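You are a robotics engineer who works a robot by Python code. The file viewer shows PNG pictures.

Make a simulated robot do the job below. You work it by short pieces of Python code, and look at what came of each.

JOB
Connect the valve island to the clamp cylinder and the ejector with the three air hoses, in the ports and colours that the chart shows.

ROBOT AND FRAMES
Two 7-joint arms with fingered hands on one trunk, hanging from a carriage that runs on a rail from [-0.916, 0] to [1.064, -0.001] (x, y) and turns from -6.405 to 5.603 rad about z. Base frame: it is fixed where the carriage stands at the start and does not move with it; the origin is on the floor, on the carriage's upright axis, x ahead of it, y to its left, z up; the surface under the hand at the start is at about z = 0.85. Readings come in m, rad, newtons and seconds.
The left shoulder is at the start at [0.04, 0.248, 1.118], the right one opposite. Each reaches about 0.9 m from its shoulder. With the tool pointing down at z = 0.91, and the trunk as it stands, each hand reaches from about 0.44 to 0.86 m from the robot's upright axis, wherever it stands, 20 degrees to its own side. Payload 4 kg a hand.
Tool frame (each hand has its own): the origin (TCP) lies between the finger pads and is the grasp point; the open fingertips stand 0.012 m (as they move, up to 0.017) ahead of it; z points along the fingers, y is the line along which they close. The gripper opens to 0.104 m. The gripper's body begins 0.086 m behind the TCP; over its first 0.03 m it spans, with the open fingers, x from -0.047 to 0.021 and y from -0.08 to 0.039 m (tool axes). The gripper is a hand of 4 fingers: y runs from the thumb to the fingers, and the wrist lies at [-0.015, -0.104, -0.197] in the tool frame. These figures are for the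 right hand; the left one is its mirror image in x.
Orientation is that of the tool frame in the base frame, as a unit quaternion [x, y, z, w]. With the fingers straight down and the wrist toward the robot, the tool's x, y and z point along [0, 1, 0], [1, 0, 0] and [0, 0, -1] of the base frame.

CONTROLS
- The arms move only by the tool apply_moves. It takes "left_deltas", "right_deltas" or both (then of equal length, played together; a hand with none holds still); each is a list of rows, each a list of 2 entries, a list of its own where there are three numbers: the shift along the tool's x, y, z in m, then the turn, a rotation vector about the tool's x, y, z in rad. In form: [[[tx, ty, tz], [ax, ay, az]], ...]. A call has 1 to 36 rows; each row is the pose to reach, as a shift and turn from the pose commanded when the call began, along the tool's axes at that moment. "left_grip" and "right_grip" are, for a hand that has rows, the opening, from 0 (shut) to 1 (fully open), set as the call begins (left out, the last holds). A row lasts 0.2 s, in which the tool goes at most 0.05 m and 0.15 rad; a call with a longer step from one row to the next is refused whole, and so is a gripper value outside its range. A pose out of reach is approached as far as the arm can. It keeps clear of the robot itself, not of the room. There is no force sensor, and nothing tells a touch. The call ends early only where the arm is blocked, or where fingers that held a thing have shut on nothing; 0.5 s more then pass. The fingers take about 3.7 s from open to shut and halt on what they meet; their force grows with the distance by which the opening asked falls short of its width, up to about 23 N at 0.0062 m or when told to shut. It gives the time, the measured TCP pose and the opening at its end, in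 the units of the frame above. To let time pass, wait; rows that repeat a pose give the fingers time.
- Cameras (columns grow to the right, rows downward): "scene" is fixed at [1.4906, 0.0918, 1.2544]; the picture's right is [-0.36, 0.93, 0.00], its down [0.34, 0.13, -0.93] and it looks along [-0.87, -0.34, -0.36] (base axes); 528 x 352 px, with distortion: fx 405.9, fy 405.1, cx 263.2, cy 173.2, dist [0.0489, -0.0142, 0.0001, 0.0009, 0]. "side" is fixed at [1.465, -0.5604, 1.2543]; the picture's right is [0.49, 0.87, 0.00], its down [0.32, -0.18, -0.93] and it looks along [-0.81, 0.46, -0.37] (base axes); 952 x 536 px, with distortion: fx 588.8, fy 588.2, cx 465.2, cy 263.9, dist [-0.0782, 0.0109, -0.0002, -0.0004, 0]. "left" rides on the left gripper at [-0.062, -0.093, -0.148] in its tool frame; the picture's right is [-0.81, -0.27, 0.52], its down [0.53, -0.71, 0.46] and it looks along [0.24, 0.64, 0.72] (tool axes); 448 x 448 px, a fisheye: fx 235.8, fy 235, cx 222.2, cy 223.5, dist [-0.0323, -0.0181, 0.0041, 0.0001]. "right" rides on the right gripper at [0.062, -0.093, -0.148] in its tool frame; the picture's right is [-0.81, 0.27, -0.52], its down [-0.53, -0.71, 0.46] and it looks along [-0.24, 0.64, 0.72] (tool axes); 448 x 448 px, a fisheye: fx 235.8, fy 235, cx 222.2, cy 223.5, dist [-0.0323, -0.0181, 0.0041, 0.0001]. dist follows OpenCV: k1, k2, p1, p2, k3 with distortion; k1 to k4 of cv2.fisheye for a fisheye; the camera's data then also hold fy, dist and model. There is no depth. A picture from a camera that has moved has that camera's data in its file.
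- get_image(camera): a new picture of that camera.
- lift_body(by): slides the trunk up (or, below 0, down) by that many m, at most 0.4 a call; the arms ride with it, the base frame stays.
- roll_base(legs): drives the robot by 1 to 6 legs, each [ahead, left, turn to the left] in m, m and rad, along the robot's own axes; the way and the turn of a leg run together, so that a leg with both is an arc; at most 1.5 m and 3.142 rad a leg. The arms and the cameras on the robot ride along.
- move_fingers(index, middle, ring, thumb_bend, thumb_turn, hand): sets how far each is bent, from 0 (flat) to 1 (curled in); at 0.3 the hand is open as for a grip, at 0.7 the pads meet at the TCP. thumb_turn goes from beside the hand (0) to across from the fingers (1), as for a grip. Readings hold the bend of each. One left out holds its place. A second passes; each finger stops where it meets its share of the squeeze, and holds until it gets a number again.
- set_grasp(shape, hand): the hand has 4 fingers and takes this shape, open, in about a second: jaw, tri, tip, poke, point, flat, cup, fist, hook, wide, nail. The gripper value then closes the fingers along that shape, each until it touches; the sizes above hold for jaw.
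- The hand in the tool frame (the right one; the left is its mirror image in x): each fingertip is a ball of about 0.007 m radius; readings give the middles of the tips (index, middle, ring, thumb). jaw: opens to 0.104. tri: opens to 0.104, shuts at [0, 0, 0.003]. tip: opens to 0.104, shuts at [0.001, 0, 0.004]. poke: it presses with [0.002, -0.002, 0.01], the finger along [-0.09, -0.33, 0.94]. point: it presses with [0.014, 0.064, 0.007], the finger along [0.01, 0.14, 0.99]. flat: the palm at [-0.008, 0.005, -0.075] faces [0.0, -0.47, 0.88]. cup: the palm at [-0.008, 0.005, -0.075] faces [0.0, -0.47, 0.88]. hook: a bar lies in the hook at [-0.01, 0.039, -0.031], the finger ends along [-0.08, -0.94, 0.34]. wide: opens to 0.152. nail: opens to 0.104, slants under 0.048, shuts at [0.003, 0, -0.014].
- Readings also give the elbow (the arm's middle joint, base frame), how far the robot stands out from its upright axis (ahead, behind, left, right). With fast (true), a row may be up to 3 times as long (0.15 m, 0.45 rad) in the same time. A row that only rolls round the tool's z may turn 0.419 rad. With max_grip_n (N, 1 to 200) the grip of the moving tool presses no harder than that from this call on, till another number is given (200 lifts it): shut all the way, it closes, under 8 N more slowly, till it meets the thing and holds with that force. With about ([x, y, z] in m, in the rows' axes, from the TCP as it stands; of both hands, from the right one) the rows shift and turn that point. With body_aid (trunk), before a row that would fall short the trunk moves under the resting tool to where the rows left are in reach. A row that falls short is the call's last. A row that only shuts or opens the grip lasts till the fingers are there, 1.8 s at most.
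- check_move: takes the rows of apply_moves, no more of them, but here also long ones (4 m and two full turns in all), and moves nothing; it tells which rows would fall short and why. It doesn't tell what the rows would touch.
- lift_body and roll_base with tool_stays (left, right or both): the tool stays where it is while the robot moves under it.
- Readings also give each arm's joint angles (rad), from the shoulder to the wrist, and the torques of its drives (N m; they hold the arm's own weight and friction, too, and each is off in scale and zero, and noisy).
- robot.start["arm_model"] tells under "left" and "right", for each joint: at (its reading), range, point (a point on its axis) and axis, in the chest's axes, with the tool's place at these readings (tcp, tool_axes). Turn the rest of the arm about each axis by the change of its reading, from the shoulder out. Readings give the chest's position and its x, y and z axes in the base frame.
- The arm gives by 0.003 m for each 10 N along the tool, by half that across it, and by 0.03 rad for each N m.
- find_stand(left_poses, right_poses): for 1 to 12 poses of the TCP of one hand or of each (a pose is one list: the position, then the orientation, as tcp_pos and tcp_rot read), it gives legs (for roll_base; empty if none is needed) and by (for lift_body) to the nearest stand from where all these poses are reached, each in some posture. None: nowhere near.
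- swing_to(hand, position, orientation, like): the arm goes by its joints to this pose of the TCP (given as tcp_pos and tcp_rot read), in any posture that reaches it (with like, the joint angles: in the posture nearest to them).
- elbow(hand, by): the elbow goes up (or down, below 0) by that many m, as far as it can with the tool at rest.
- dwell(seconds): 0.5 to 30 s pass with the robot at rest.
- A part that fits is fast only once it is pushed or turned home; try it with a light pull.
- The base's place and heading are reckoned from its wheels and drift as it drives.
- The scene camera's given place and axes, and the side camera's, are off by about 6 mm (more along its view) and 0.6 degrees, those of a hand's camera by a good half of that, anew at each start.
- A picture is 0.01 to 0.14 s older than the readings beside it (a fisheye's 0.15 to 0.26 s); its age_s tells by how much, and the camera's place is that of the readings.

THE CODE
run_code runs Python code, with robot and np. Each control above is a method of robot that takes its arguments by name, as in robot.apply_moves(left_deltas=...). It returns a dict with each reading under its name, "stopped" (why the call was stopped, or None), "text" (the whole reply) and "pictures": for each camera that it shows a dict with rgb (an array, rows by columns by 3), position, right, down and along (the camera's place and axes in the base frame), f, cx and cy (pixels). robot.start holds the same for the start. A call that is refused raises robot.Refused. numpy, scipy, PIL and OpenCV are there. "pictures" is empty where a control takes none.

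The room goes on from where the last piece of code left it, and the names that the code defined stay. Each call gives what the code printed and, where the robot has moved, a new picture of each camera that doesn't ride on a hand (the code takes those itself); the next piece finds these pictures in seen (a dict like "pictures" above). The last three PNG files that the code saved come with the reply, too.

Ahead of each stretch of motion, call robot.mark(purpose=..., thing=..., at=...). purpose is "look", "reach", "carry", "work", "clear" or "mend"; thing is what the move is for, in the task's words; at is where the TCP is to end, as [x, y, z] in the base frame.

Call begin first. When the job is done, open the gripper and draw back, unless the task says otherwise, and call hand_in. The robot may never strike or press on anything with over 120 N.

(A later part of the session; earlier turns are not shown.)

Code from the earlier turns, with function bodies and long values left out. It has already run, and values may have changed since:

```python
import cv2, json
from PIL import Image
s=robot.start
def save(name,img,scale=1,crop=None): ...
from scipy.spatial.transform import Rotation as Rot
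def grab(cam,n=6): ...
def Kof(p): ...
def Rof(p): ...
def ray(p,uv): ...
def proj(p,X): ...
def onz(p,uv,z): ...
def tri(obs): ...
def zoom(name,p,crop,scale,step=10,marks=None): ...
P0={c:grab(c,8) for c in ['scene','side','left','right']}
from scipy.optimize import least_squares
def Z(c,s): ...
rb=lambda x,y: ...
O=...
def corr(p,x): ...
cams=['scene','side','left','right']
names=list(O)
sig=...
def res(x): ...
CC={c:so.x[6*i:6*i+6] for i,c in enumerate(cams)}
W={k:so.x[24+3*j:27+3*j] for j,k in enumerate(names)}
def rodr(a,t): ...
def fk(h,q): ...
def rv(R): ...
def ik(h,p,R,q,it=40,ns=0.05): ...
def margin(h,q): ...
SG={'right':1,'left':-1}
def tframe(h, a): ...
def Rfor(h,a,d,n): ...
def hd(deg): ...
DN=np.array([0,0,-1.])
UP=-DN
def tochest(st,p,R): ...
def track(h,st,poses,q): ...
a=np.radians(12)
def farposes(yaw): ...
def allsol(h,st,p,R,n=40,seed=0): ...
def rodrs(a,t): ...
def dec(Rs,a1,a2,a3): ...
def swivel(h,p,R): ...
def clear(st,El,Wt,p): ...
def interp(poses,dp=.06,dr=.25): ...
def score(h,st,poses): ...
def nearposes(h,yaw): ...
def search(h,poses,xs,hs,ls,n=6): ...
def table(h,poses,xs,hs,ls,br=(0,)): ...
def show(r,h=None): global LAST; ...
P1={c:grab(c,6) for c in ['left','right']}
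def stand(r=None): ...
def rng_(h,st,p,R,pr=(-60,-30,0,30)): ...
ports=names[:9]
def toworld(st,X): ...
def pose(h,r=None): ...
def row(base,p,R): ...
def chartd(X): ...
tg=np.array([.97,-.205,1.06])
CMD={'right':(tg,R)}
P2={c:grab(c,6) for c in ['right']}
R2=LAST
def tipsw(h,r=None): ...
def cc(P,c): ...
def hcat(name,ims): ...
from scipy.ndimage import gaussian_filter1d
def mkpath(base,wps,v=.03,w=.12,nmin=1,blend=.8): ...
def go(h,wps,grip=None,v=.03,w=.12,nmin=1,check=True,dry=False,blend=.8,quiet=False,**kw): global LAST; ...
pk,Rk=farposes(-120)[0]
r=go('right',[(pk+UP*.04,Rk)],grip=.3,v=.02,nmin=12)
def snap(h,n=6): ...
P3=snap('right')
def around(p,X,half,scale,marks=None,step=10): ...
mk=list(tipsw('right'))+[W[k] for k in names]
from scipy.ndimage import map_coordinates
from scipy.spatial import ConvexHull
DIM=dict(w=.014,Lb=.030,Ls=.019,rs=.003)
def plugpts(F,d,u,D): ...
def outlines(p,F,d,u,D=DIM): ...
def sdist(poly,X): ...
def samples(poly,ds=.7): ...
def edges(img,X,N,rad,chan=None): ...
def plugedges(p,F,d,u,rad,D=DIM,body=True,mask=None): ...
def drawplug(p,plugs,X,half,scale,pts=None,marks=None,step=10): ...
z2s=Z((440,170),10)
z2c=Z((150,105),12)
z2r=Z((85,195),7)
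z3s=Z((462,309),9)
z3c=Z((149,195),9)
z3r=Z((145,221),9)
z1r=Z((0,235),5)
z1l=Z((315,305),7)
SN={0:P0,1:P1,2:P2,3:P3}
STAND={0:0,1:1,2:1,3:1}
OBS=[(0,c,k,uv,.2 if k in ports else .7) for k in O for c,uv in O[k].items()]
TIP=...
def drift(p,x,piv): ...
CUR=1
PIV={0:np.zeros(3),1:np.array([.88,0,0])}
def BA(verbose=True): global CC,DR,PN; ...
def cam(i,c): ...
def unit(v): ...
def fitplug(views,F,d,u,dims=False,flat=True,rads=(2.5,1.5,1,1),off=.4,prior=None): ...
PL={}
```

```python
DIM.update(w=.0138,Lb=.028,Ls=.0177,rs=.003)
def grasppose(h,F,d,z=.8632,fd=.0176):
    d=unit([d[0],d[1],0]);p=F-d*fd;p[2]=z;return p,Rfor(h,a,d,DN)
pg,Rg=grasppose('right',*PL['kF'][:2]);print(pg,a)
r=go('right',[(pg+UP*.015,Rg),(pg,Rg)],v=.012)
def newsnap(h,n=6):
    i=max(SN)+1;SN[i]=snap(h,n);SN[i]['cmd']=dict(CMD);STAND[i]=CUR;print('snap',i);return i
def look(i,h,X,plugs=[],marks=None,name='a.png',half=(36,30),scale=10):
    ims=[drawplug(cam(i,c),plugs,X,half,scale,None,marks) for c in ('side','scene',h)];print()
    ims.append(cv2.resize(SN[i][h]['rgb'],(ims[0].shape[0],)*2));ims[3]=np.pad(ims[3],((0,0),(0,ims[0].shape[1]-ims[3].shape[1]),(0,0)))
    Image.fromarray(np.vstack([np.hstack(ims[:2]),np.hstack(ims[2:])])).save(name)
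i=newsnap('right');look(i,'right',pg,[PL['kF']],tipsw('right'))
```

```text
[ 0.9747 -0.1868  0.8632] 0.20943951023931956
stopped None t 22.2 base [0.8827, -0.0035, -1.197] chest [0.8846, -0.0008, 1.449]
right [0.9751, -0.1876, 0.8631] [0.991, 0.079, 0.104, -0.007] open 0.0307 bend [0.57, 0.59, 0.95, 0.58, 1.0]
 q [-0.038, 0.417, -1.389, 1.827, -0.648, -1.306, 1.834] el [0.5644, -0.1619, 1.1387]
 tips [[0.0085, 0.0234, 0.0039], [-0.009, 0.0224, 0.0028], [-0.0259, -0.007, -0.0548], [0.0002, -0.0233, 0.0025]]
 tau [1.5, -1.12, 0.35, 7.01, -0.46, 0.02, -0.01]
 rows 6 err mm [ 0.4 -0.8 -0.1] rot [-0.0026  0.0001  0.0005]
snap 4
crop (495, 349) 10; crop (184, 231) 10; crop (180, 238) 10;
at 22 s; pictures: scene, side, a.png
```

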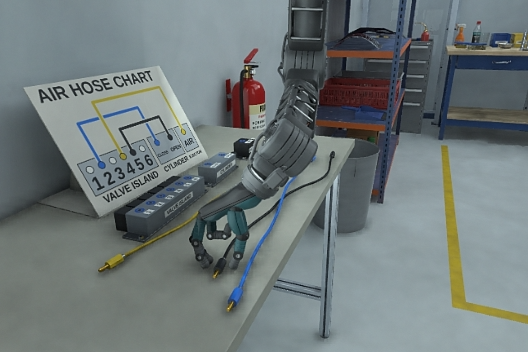

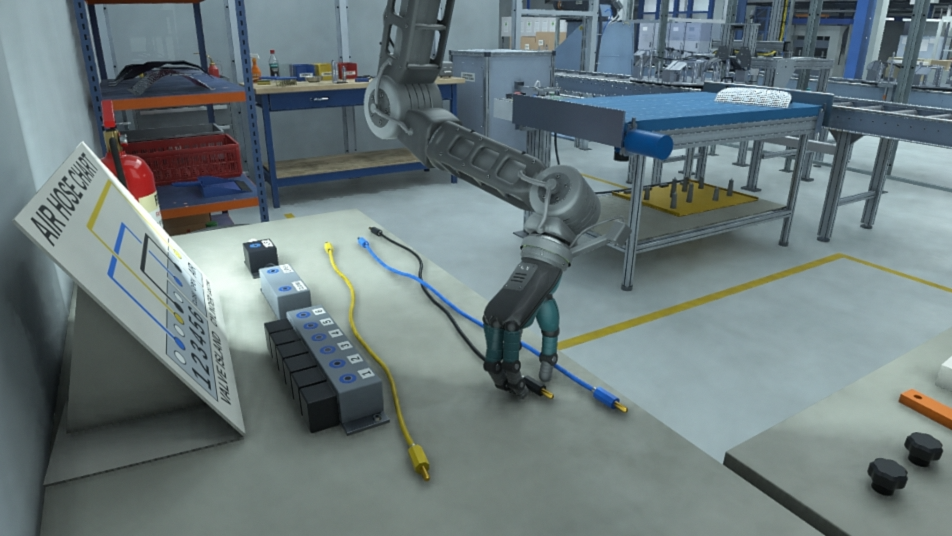

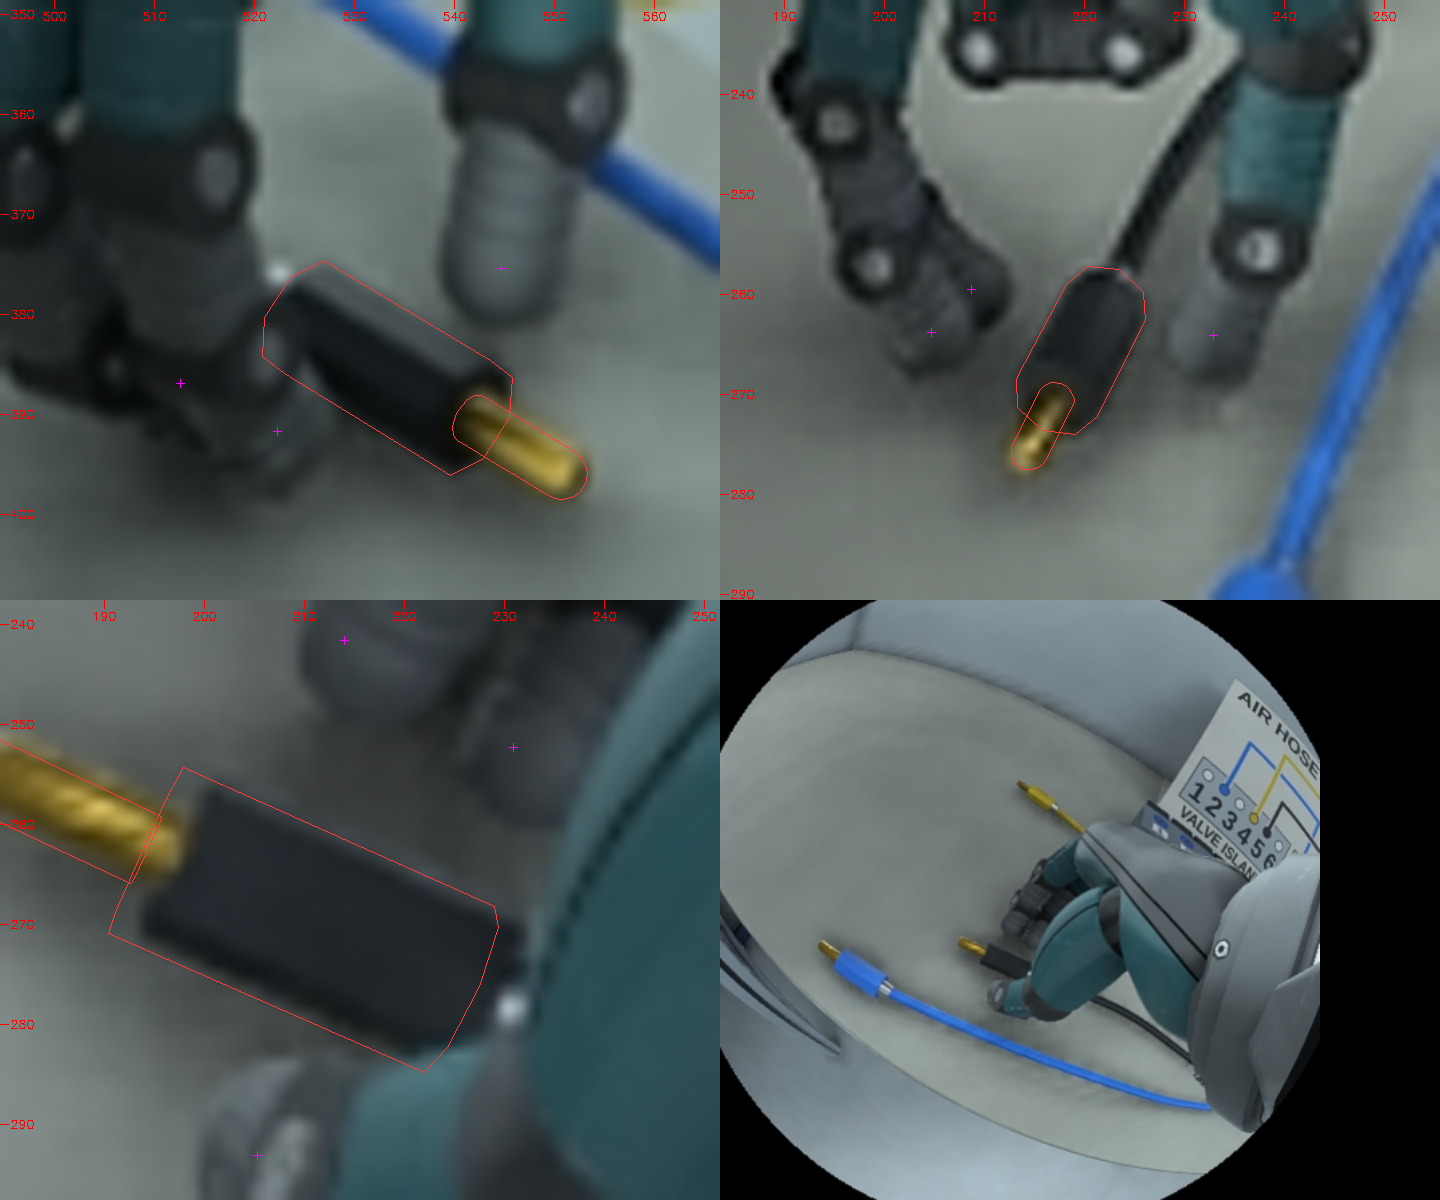

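```python
SN[2]['cmd']={'right':(tg,Rk)};SN[3]['cmd']={'right':(pk+UP*.04,Rk)}
MOUNT={}
for h in SG:
    Rs=[pose(h,P['r'])[1].T@Rof(P[h]) for P in SN.values() if h in P];MOUNT[h]=(np.array([SG[h]*.062,-.093,-.148]),Rot.from_matrix(Rs).mean().as_matrix())
def tool(i,h):
    P=SN[i];p1,R1=pose(h,P['r']);R2=Rof(P[h])@MOUNT[h][1].T;p2=P[h]['position']-R2@MOUNT[h][0]
    if 'cmd' in P and h in P['cmd'] and not P.get('contact'):
        p3,R3=P['cmd'][h];return .35*p1+.15*p2+.5*p3,Rot.from_matrix([R1,R2,R3]).mean().as_matrix()
    return .7*p1+.3*p2,Rot.from_matrix([R1,R2]).mean().as_matrix()
def rawcam(i,h):
    p,R=tool(i,h);q=dict(SN[i][h]);q['position']=p+R@MOUNT[h][0];q['right'],q['down'],q['along']=(R@MOUNT[h][1]).T;return q
for i in (2,3,4):
    P=SN[i];h='right';p1,R1=pose(h,P['r']);R2=Rof(P[h])@MOUNT[h][1].T;p2=P[h]['position']-R2@MOUNT[h][0];p3,R3=P['cmd'][h]
    print(i,((p1-p3)*1e3).round(1),((p2-p3)*1e3).round(1),rv(R1@R3.T),rv(R2@R3.T))
def cam(i,c):
    if c in SG: return drift(corr(rawcam(i,c),CC[c]+PN.get((i,c),0)),DR[STAND[i]],PIV[STAND[i]])
    return corr(SN[i][c],CC[c])
def tipsi(i,h): p,R=tool(i,h);return p+np.array(SN[i]['r'][h+'_fingertips'])@R.T
def BA(verbose=True):
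    global CC,DR,PN
    nm=sorted({o[2] for o in OBS});sts=[k for k in PIV if k!=CUR];hp=sorted({(o[0],o[1]) for o in OBS if o[1] in SG})
    RC={k:rawcam(*k) for k in set(hp)|{(t[0],t[1]) for t in TIP if t[1] in SG}};TT=[tipsi(t[0],t[2])[t[3]] for t in TIP];G={}
    for i,c,k,uv,sg in OBS: G.setdefault((i,c),[]).append((k,uv,sg))
    def unpack(x):
        C={c:x[6*i:6*i+6] for i,c in enumerate(cams)};i=24;D={CUR:np.zeros(3)};N={};X={}
        for k in sts: D[k]=x[i:i+3];i+=3
        for k in hp: N[k]=x[i:i+6];i+=6
        for k in nm: X[k]=x[i:i+3];i+=3
        return C,D,N,X
    def res(x,rep=False):
        C,D,N,X=unpack(x);r=[C[c]/sig[c] for c in cams]+[D[k]/[.015,.015,.02] for k in sts]+[N[k]/([.0005]*3+[.001]*3) for k in hp]
        for (i,c),L in G.items():
            p=drift(corr(RC[i,c],C[c]+N[i,c]),D[STAND[i]],PIV[STAND[i]]) if c in SG else corr(P0[c],C[c])
            e=proj(p,[X[l[0]] for l in L])-[l[1] for l in L];sg=np.array([l[2] for l in L])[:,None];r.append((e/sg).ravel())
            if rep:
                for l,ee in zip(L,e):
                    if abs(ee/l[2]).max()>2: print(i,c,l[0],ee.round(2))
        for (i,c,h,j,uv,sg),T in zip(TIP,TT):
            if c not in SG: dd=D[STAND[i]];pv=PIV[STAND[i]];T=rodr(UP,dd[2])@(T-pv)+pv+[dd[0],dd[1],0]
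            e=proj(corr(RC[i,c] if c in SG else P0[c],C[c]),T)[0]-uv;r.append(e/sg)
            if rep and abs(e/sg).max()>1.2: print('tip',i,c,j,e.round(2))
        zs=np.array([X[k][2] for k in ports]);r.append((zs-zs.mean())/.0001)
        zs=np.array([X[k][2] for k in nm if k.endswith('_tip')]);r.append((zs-zs.mean())/.0005)
        return np.concatenate(r)
    x0=np.concatenate([CC[c] for c in cams]+[np.zeros(3*len(sts)+6*len(hp))]+[W[k] for k in nm])
    so=least_squares(res,x0,x_scale=.001,loss='soft_l1',f_scale=2);CC,DR,PN,X=unpack(so.x);W.update(X)
    if verbose:
        res(so.x,True);print('cost',so.cost,CC,DR)
        for k in nm: print(k,W[k],end='; ')
z4s=Z((495,349),10);z4c=lambda x,y:Z((184,231),10)(x-720,y)
TIP+=[(4,'side','right',3,z4s(498,268),.7),(4,'scene','right',3,z4c(1211,338),.6),(4,'scene','right',1,z4c(972,292),.6)]
BA()
p,R=tool(4,'right');print()
F,d,u,o,D,E=fitplug([(cam(0,'side'),),(cam(0,'scene'),),(cam(2,'right'),),(cam(3,'right'),True,lambda X:X[:,0]<199),(cam(4,'right'),True,lambda X:X[:,0]<220)],*PL['kF'])
print(F,d,o);print('F in plug-tool axes',tframe('right',a).T@R.T@(F-p));PL['kF']=(F,d,u)
look(4,'right',pg,[PL['kF']],tipsi(4,'right'))
```

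```text
2 [-0.6  0.5  1.2] [1.5 0.3 1.2] [-0.0013  0.0002 -0.0032] [-0.0024  0.0005 -0.0011]
3 [-0.1 -0.3 -0.4] [ 1.9  0.  -0.3] [-0.0016  0.0022 -0.0012] [-0.0006  0.0013 -0.0008]
4 [ 0.4 -0.8 -0.1] [ 0.6 -1.4  0.9] [-0.0026  0.0001  0.0005] [-0.0007  0.0019 -0.0013]
0 scene yF_col [-1.66 -0.49]
2 right yF_col [1.26 0.46]
tip 3 right 0 [-0.02 -0.93]
cost 56.888743219302775 {'scene': array([-0.0056,  0.0038, -0.0044, -0.0047,  0.0131,  0.0133]), 'side': array([-0.0047,  0.0002,  0.009 , -0.0007,  0.0124,  0.0018]), 'left': array([ 0.001 , -0.001 , -0.0021, -0.004 ,  0.0022, -0.0014]), 'right': array([ 0.0031,  0.0002, -0.0016,  0.0053, -0.0079, -0.0018])} {1: array([0., 0., 0.]), 0: array([ 0.0016,  0.0108, -0.0159])}
air [ 0.41   -0.3875  0.8958]; bF_col [ 1.0248 -0.1304  0.86  ]; bF_tip [ 1.0717 -0.1264  0.8571]; bN_col [ 0.4074 -0.1756  0.8582]; bN_tip [ 0.3614 -0.1727  0.857 ]; cbl [ 0.7088 -0.4085  0.8951]; cbr [ 0.7088 -0.3585  0.8949]; close [ 0.6303 -0.3896  0.8958]; ctl [ 0.9306 -0.4097  0.8939]; ctr [ 0.9313 -0.36    0.8942]; kF_col [ 0.9607 -0.1885  0.8598]; kF_tip [ 1.0072 -0.1819  0.8571]; kN_col [ 0.3538 -0.1234  0.8579]; kN_tip [ 0.3092 -0.1278  0.8571]; open [ 0.5499 -0.3885  0.8958]; p1 [ 0.9109 -0.3919  0.8958]; p2 [ 0.8749 -0.3917  0.8958]; p3 [ 0.8388 -0.3913  0.8958]; p4 [ 0.8026 -0.391   0.8958]; p5 [ 0.7666 -0.3906  0.8958]; p6 [ 0.7303 -0.3902  0.8958]; yF_col [ 1.0098 -0.3601  0.8603]; yF_tip [ 1.0563 -0.3686  0.857 ]; yN_col [ 0.4019 -0.248   0.8581]; yN_tip [ 0.3565 -0.2394  0.857 ]; 
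[ 0.9917 -0.1839  0.8567] [ 0.9878  0.1552 -0.0076] [[ 0.4965 -0.1429]
 [-0.1176  0.0482]
 [-0.201   0.1236]
 [ 0.0096 -0.5963]
 [ 0.3358  0.3621]]
F in plug-tool axes [ 0.0172 -0.0007  0.0066]
crop (494, 349) 10; crop (184, 231) 10; crop (182, 238) 10;
at 22 s; pictures: a.png
```

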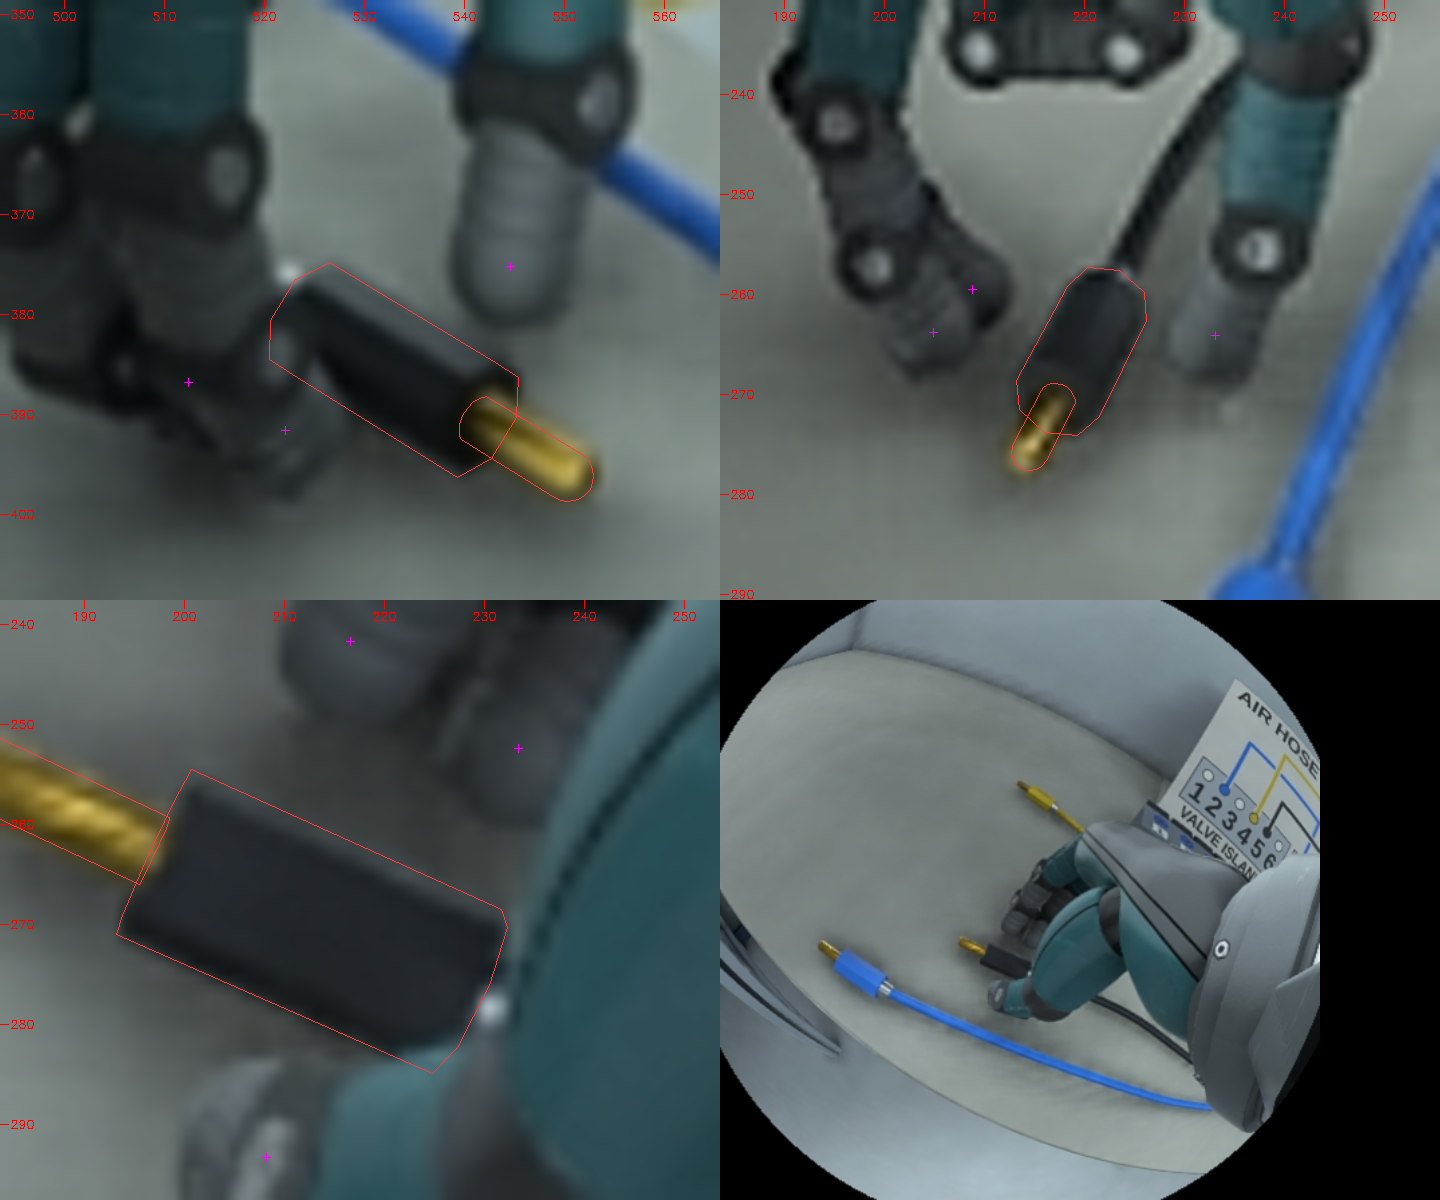

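```python
r=go('right',[(pg-UP*.0005,Rg)],grip=0.,check=False)
i=newsnap('right');look(i,'right',pg+[.008,0,0],[PL['kF']],tipsi(i,'right'))
```

```text
stopped None t 24.2 base [0.8827, -0.0035, -1.197] chest [0.8847, -0.0008, 1.449]
right [0.9758, -0.1874, 0.8635] [0.991, 0.079, 0.105, -0.009] open 0.0074 bend [0.68, 0.68, 0.99, 0.66, 1.0]
 q [-0.038, 0.415, -1.389, 1.827, -0.648, -1.304, 1.836] el [0.569, -0.1591, 1.1393]
 tips [[0.0089, 0.0085, 0.0043], [-0.0096, 0.0113, 0.0027], [-0.0248, -0.008, -0.0619], [0.0003, -0.0116, 0.0019]]
 tau [0.84, -0.31, 0.41, 5.72, -0.2, -0.13, -0.07]
 rows 1 err mm [ 1.1 -0.6  0.8] rot [ 0.0015 -0.0016  0.0009]
snap 5
crop (498, 352) 10; crop (181, 233) 10; crop (175, 232) 10;
at 24 s; pictures: scene, side, a.png
```

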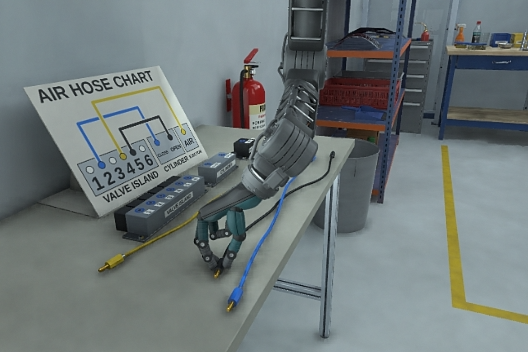

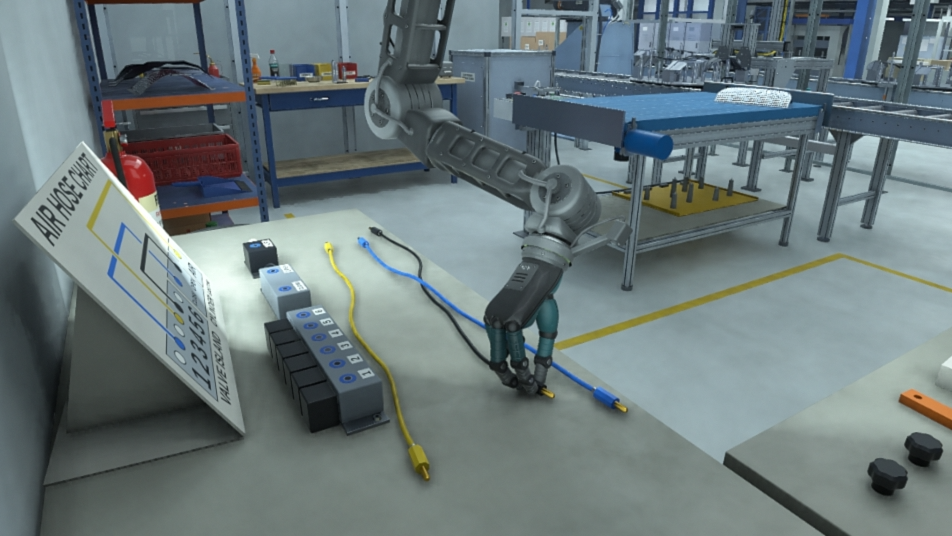

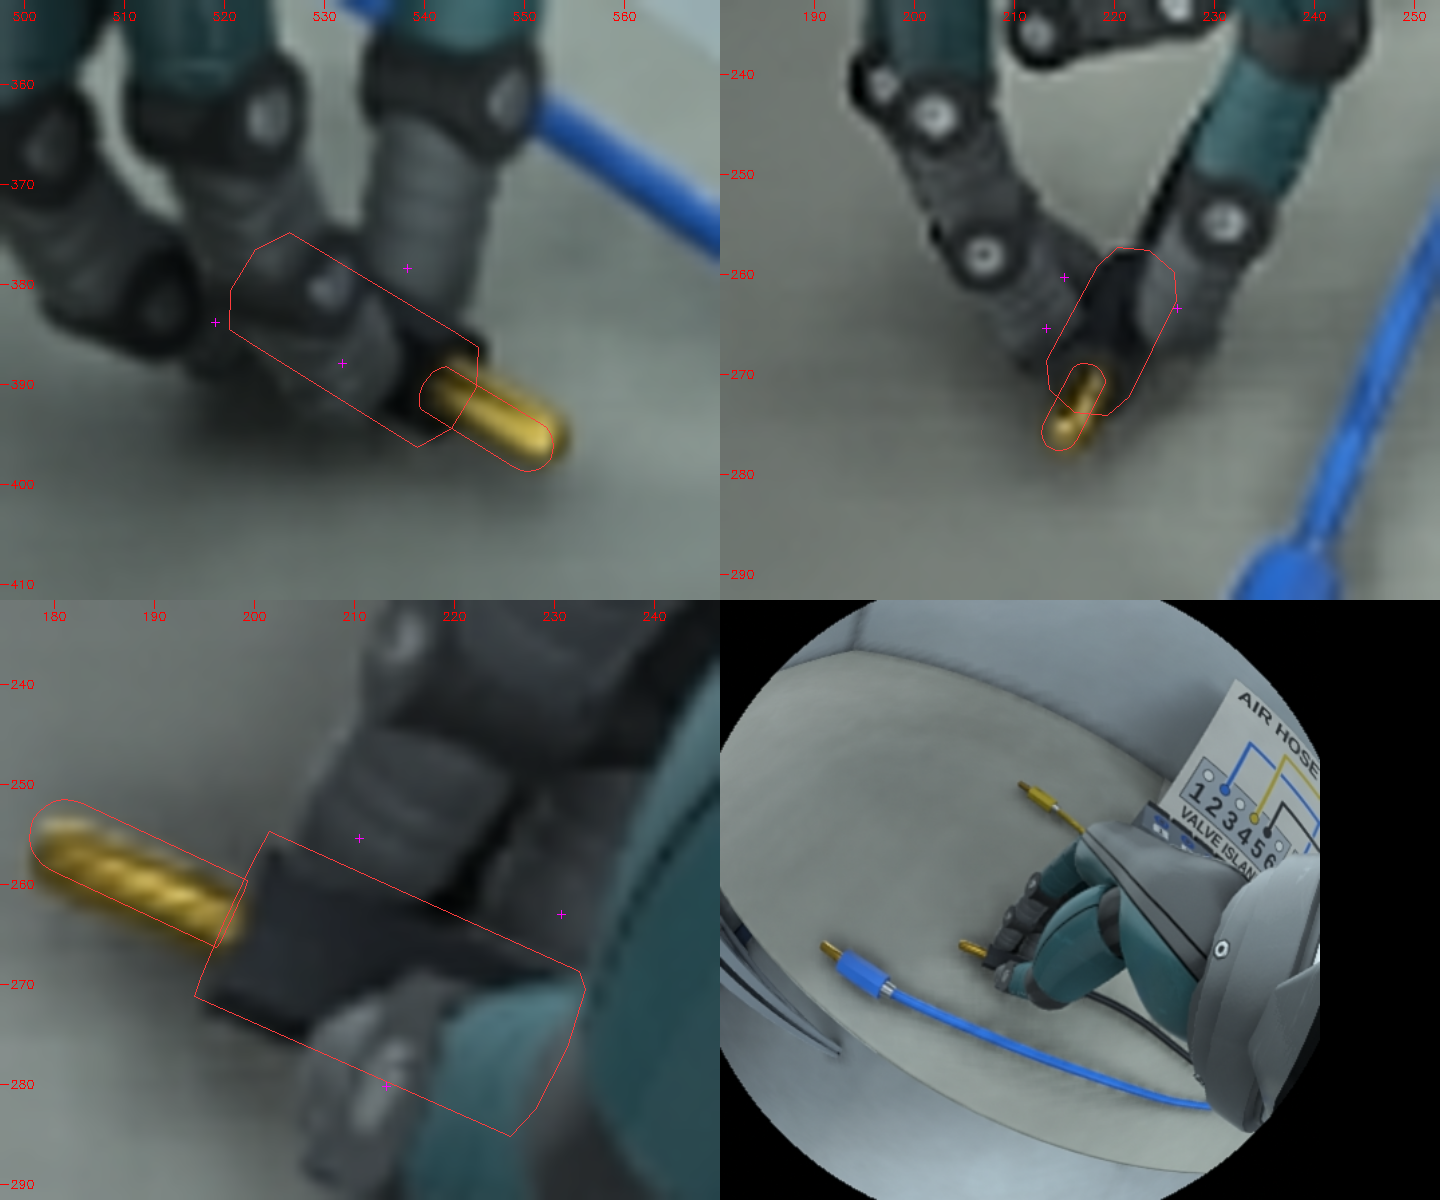

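```python
SN[5]['contact']=True
Ft=PL['kF'][0]
V=[(cam(5,'side'),False),(cam(5,'scene'),False),(cam(5,'right'),True,lambda X:X[:,0]<204)]
F,d,u,o,D,E=fitplug(V,*PL['kF'],flat=False);print(F,d,u,o,F-Ft)
print((tipsi(5,'right')-F)@np.array([d,np.cross(UP,d),UP]).T)
c2=cam(2,'right')['position'];p,R=tool(2,'right')
mk=[c2,c2+R[:,0]*.02,c2+R[:,1]*.02,c2-R[:,2]*.02]
c4=cam(4,'right')['position'];mk4=np.array(mk)-c2+c4
hcat('a.png',[around(cam(2,'side'),c2,(50,40),7,mk),around(cam(4,'scene'),c4,(50,40),7,mk4)])
def bright(p,g=.55): q=dict(p);q['rgb']=(255*(p['rgb']/255.)**g).astype(np.uint8);return q
A_=grab('scene',20);B_=grab('side',20)
def stretch(p,lo=15,hi=130): q=dict(p);q['rgb']=np.clip((p['rgb'].astype(float)-lo)/(hi-lo)*255,0,255).astype(np.uint8);return q
hcat('b.png',[around(stretch(corr(A_,CC['scene'])),pg,(22,22),16,tipsi(5,'right')),around(stretch(corr(B_,CC['side'])),pg,(29,29),12,tipsi(5,'right'))])
```

```text
[ 0.9916 -0.1835  0.8565] [0.9718 0.2358 0.0069] [ 0.0118 -0.0776  0.9969] [[ 0.2733  0.0937]
 [ 0.2067  0.0408]
 [ 0.2229 -0.1272]] [-0.0002  0.0005 -0.0002]
[[-0.0068 -0.0097  0.0046]
 [-0.0254 -0.011   0.0023]
 [-0.0518  0.0104  0.0623]
 [-0.0141  0.011   0.0052]]
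crop (559, 26) 7
crop (221, 144) 7
crop (198, 239) 16
crop (501, 350) 12
at 24 s; pictures: a.png, b.png
```

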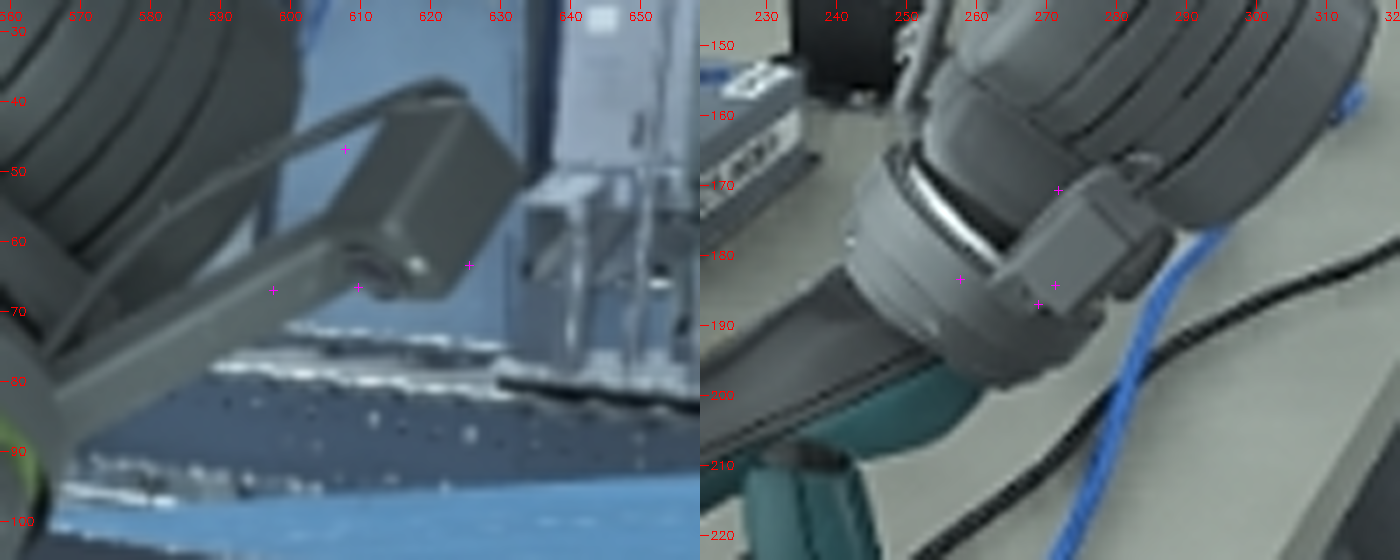

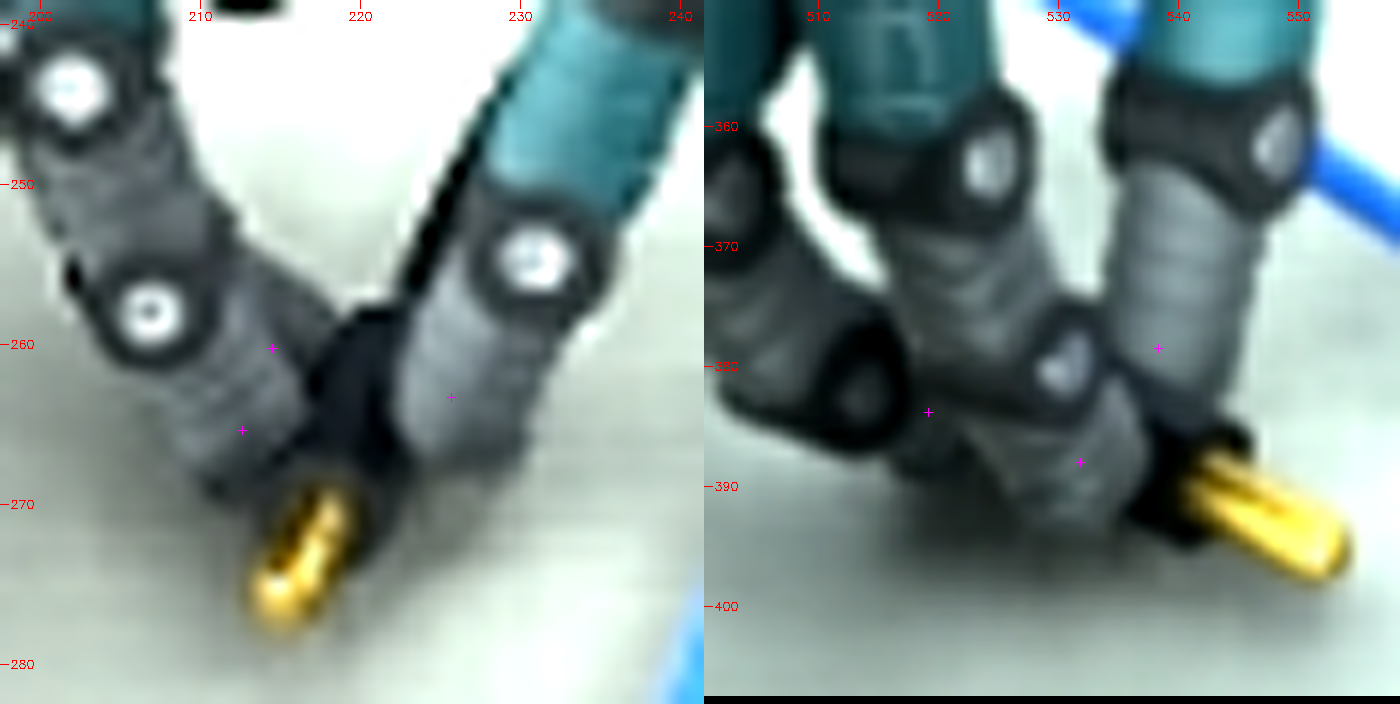

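```python
def grasppose(h,F,d,z=.8612,fd=.0176,roll=5,tilt=12):
    d=unit([d[0],d[1],0]);R=Rfor(h,np.radians(tilt),d,DN);y=R[:,1].copy();R=rodr(unit(np.cross(y,UP)),np.radians(roll))@R
    p=F-d*fd-y*.003*np.sin(np.radians(roll));p[2]=z;return p,R
C_=F-d*.014;d2=unit(d+PL['kF'][1])
pg,Rg=grasppose('right',C_+d2*.014,d2,fd=.0172);print(pg,Rg[:,1])
robot.mark(purpose='mend',thing='black air hose, island end',at=pg.tolist())
r=go('right',[CMD['right']],grip=.21,check=False,quiet=True)
r=go('right',[(pg,Rg)],nmin=2,check=False)
i=newsnap('right');SN[i]['contact']=True;print(tipsi(i,'right'));look(i,'right',pg+[.008,0,0],[(F,d,u)],tipsi(i,'right'))
```

```text
[ 0.9748 -0.1871  0.8612] [ 0.195  -0.9769  0.0872]
 rows 1 err mm [-1.   0.6  1.7] rot [-0.0006  0.0003  0.0007]
stopped None t 26.5 base [0.8827, -0.0035, -1.197] chest [0.8847, 0.0001, 1.4492]
right [0.9737, -0.1858, 0.8647] [0.988, 0.102, 0.107, 0.032] open 0.0226 bend [0.62, 0.6, 0.95, 0.61, 1.0]
 q [-0.04, 0.421, -1.426, 1.805, -0.752, -1.293, 1.859] el [0.5682, -0.1568, 1.1439]
 tips [[0.0091, 0.0178, 0.0046], [-0.0069, 0.02, 0.004], [-0.0252, -0.0069, -0.0559], [0.0, -0.0194, 0.0036]]
 tau [1.29, -0.21, 0.9, 5.32, -0.28, 0.03, -0.08]
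 rows 2 err mm [-1.1  1.3  3.5] rot [ 0.0016  0.0025 -0.0003]
snap 6
[[ 0.9878 -0.2016  0.8633]
 [ 0.9728 -0.2071  0.8607]
 [ 0.9368 -0.1823  0.9131]
 [ 0.9716 -0.1671  0.8592]]
crop (498, 354) 10; crop (181, 234) 10; crop (173, 232) 10;
at 26 s; pictures: scene, side, a.png
```

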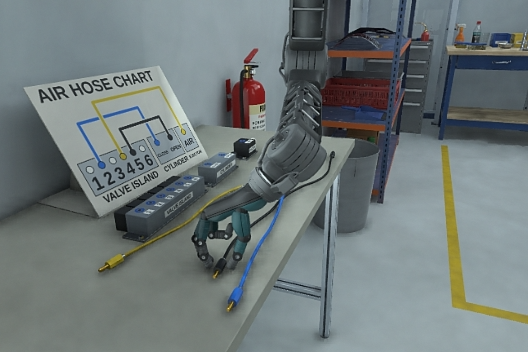

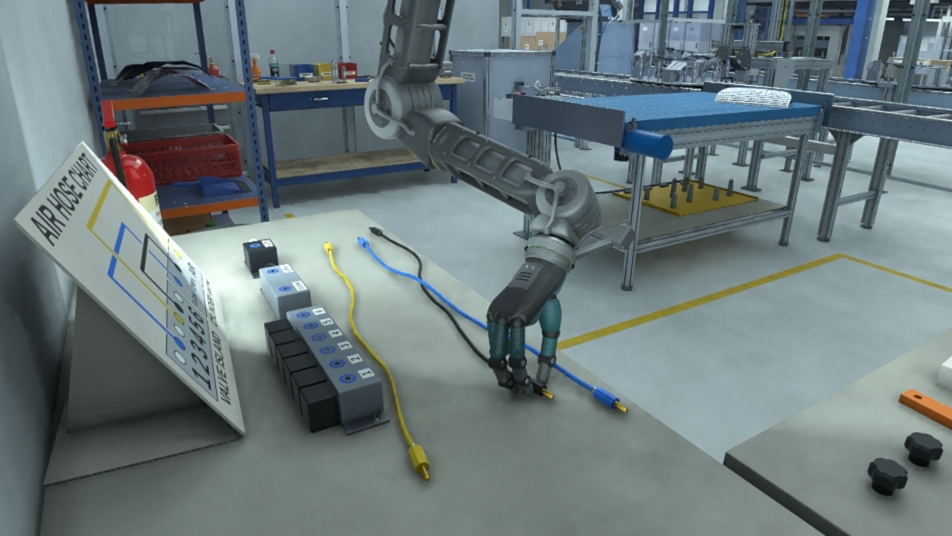

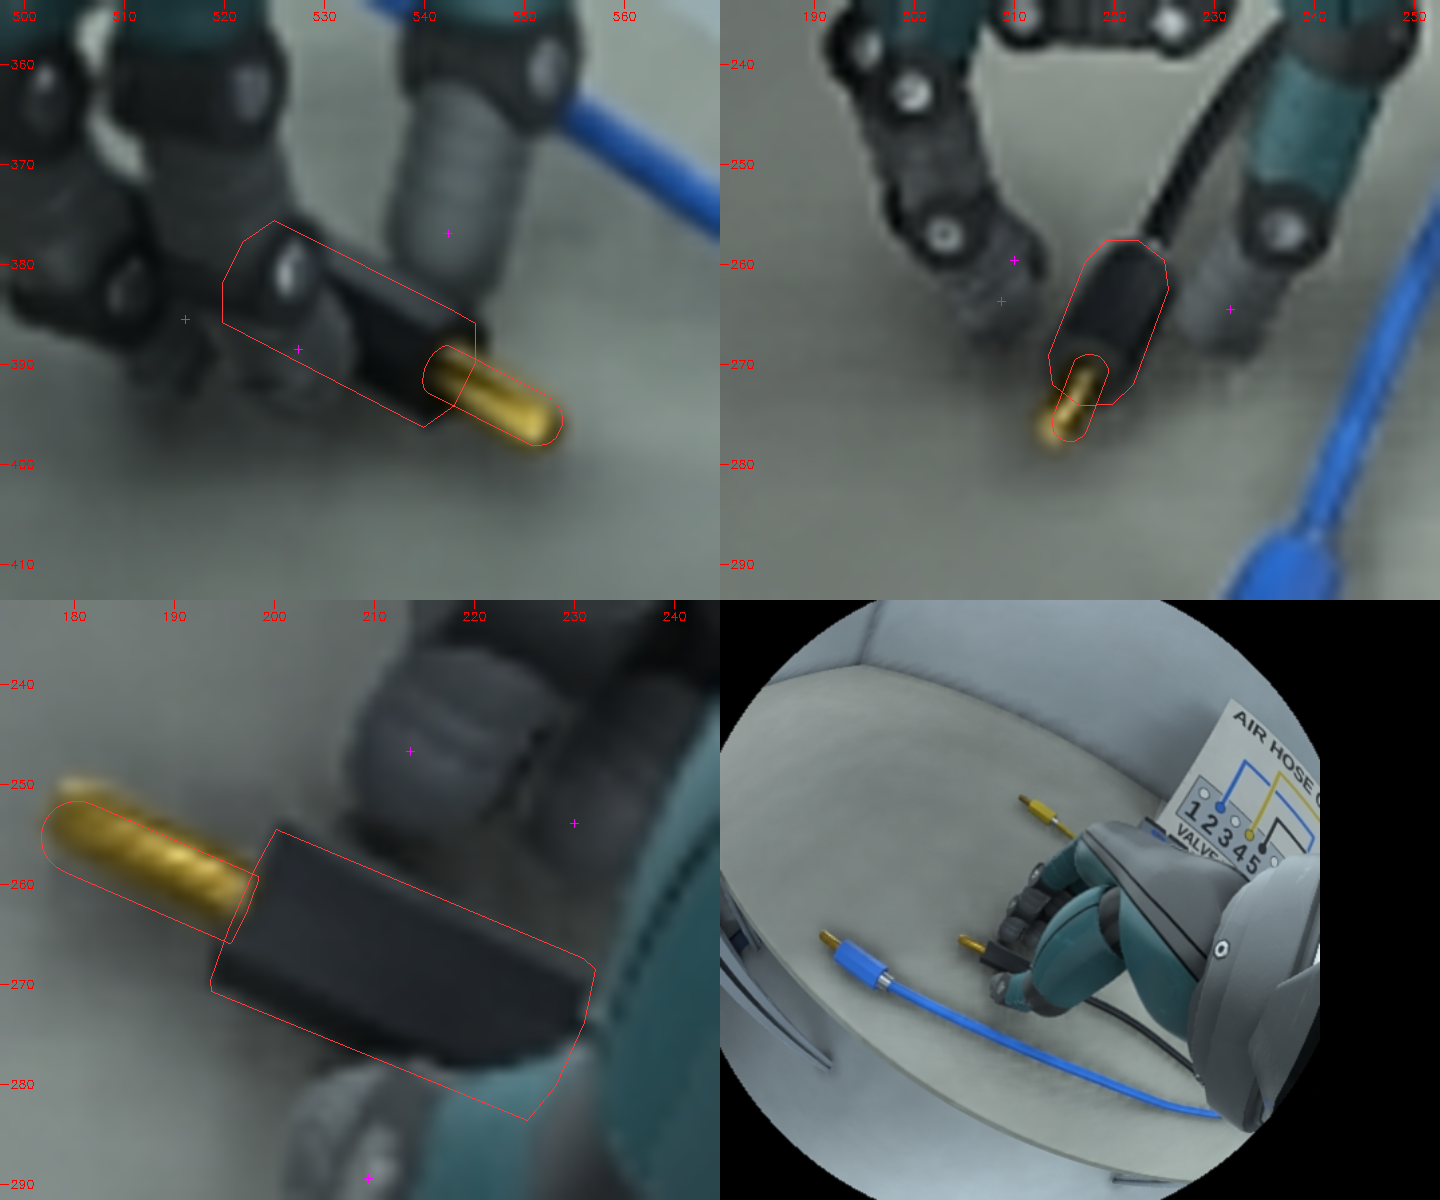

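```python
r=go('right',[(pg+UP*.0004,Rg)],grip=0.,check=False)
i=newsnap('right');SN[i]['contact']=True
V=[(cam(i,'side'),False),(cam(i,'scene'),False),(cam(i,'right'),True,lambda X:X[:,0]<204)]
F,d,u,o,D,E=fitplug(V,F,d,UP,flat=False);print(F,d,u,o)
print((tipsi(i,'right')-F)@np.array([d,np.cross(UP,d),UP]).T)
look(i,'right',pg+[.008,0,0],[(F,d,u)],tipsi(i,'right'))
```

```text
stopped None t 28.0 base [0.8827, -0.0035, -1.197] chest [0.8849, -0.0, 1.4491]
right [0.9756, -0.1885, 0.8633] [0.988, 0.101, 0.11, 0.032] open 0.0056 bend [0.69, 0.69, 0.99, 0.65, 1.0]
 q [-0.04, 0.422, -1.424, 1.803, -0.756, -1.292, 1.864] el [0.5668, -0.1608, 1.1402]
 tips [[0.0097, 0.0067, 0.0043], [-0.0124, 0.0092, 0.0036], [-0.0253, -0.0069, -0.0624], [0.0, -0.0147, 0.0032]]
 tau [0.24, 0.0, -0.11, 5.37, -0.01, -0.13, -0.14]
 rows 1 err mm [ 0.8 -1.4  1.7] rot [ 0.0024 -0.0035 -0.0021]
snap 7
[ 0.9924 -0.1836  0.8562] [0.9695 0.239  0.0543] [-0.0062 -0.1702  0.9854] [[ 0.2397  0.0661]
 [ 0.1283 -0.0021]
 [ 0.1699 -0.073 ]]
[[-0.0068 -0.0081  0.0059]
 [-0.0288 -0.0099  0.0021]
 [-0.0511  0.0126  0.0623]
 [-0.0156  0.0135  0.0031]]
crop (498, 354) 10; crop (181, 234) 10; crop (174, 235) 10;
at 28 s; pictures: scene, side, a.png
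```

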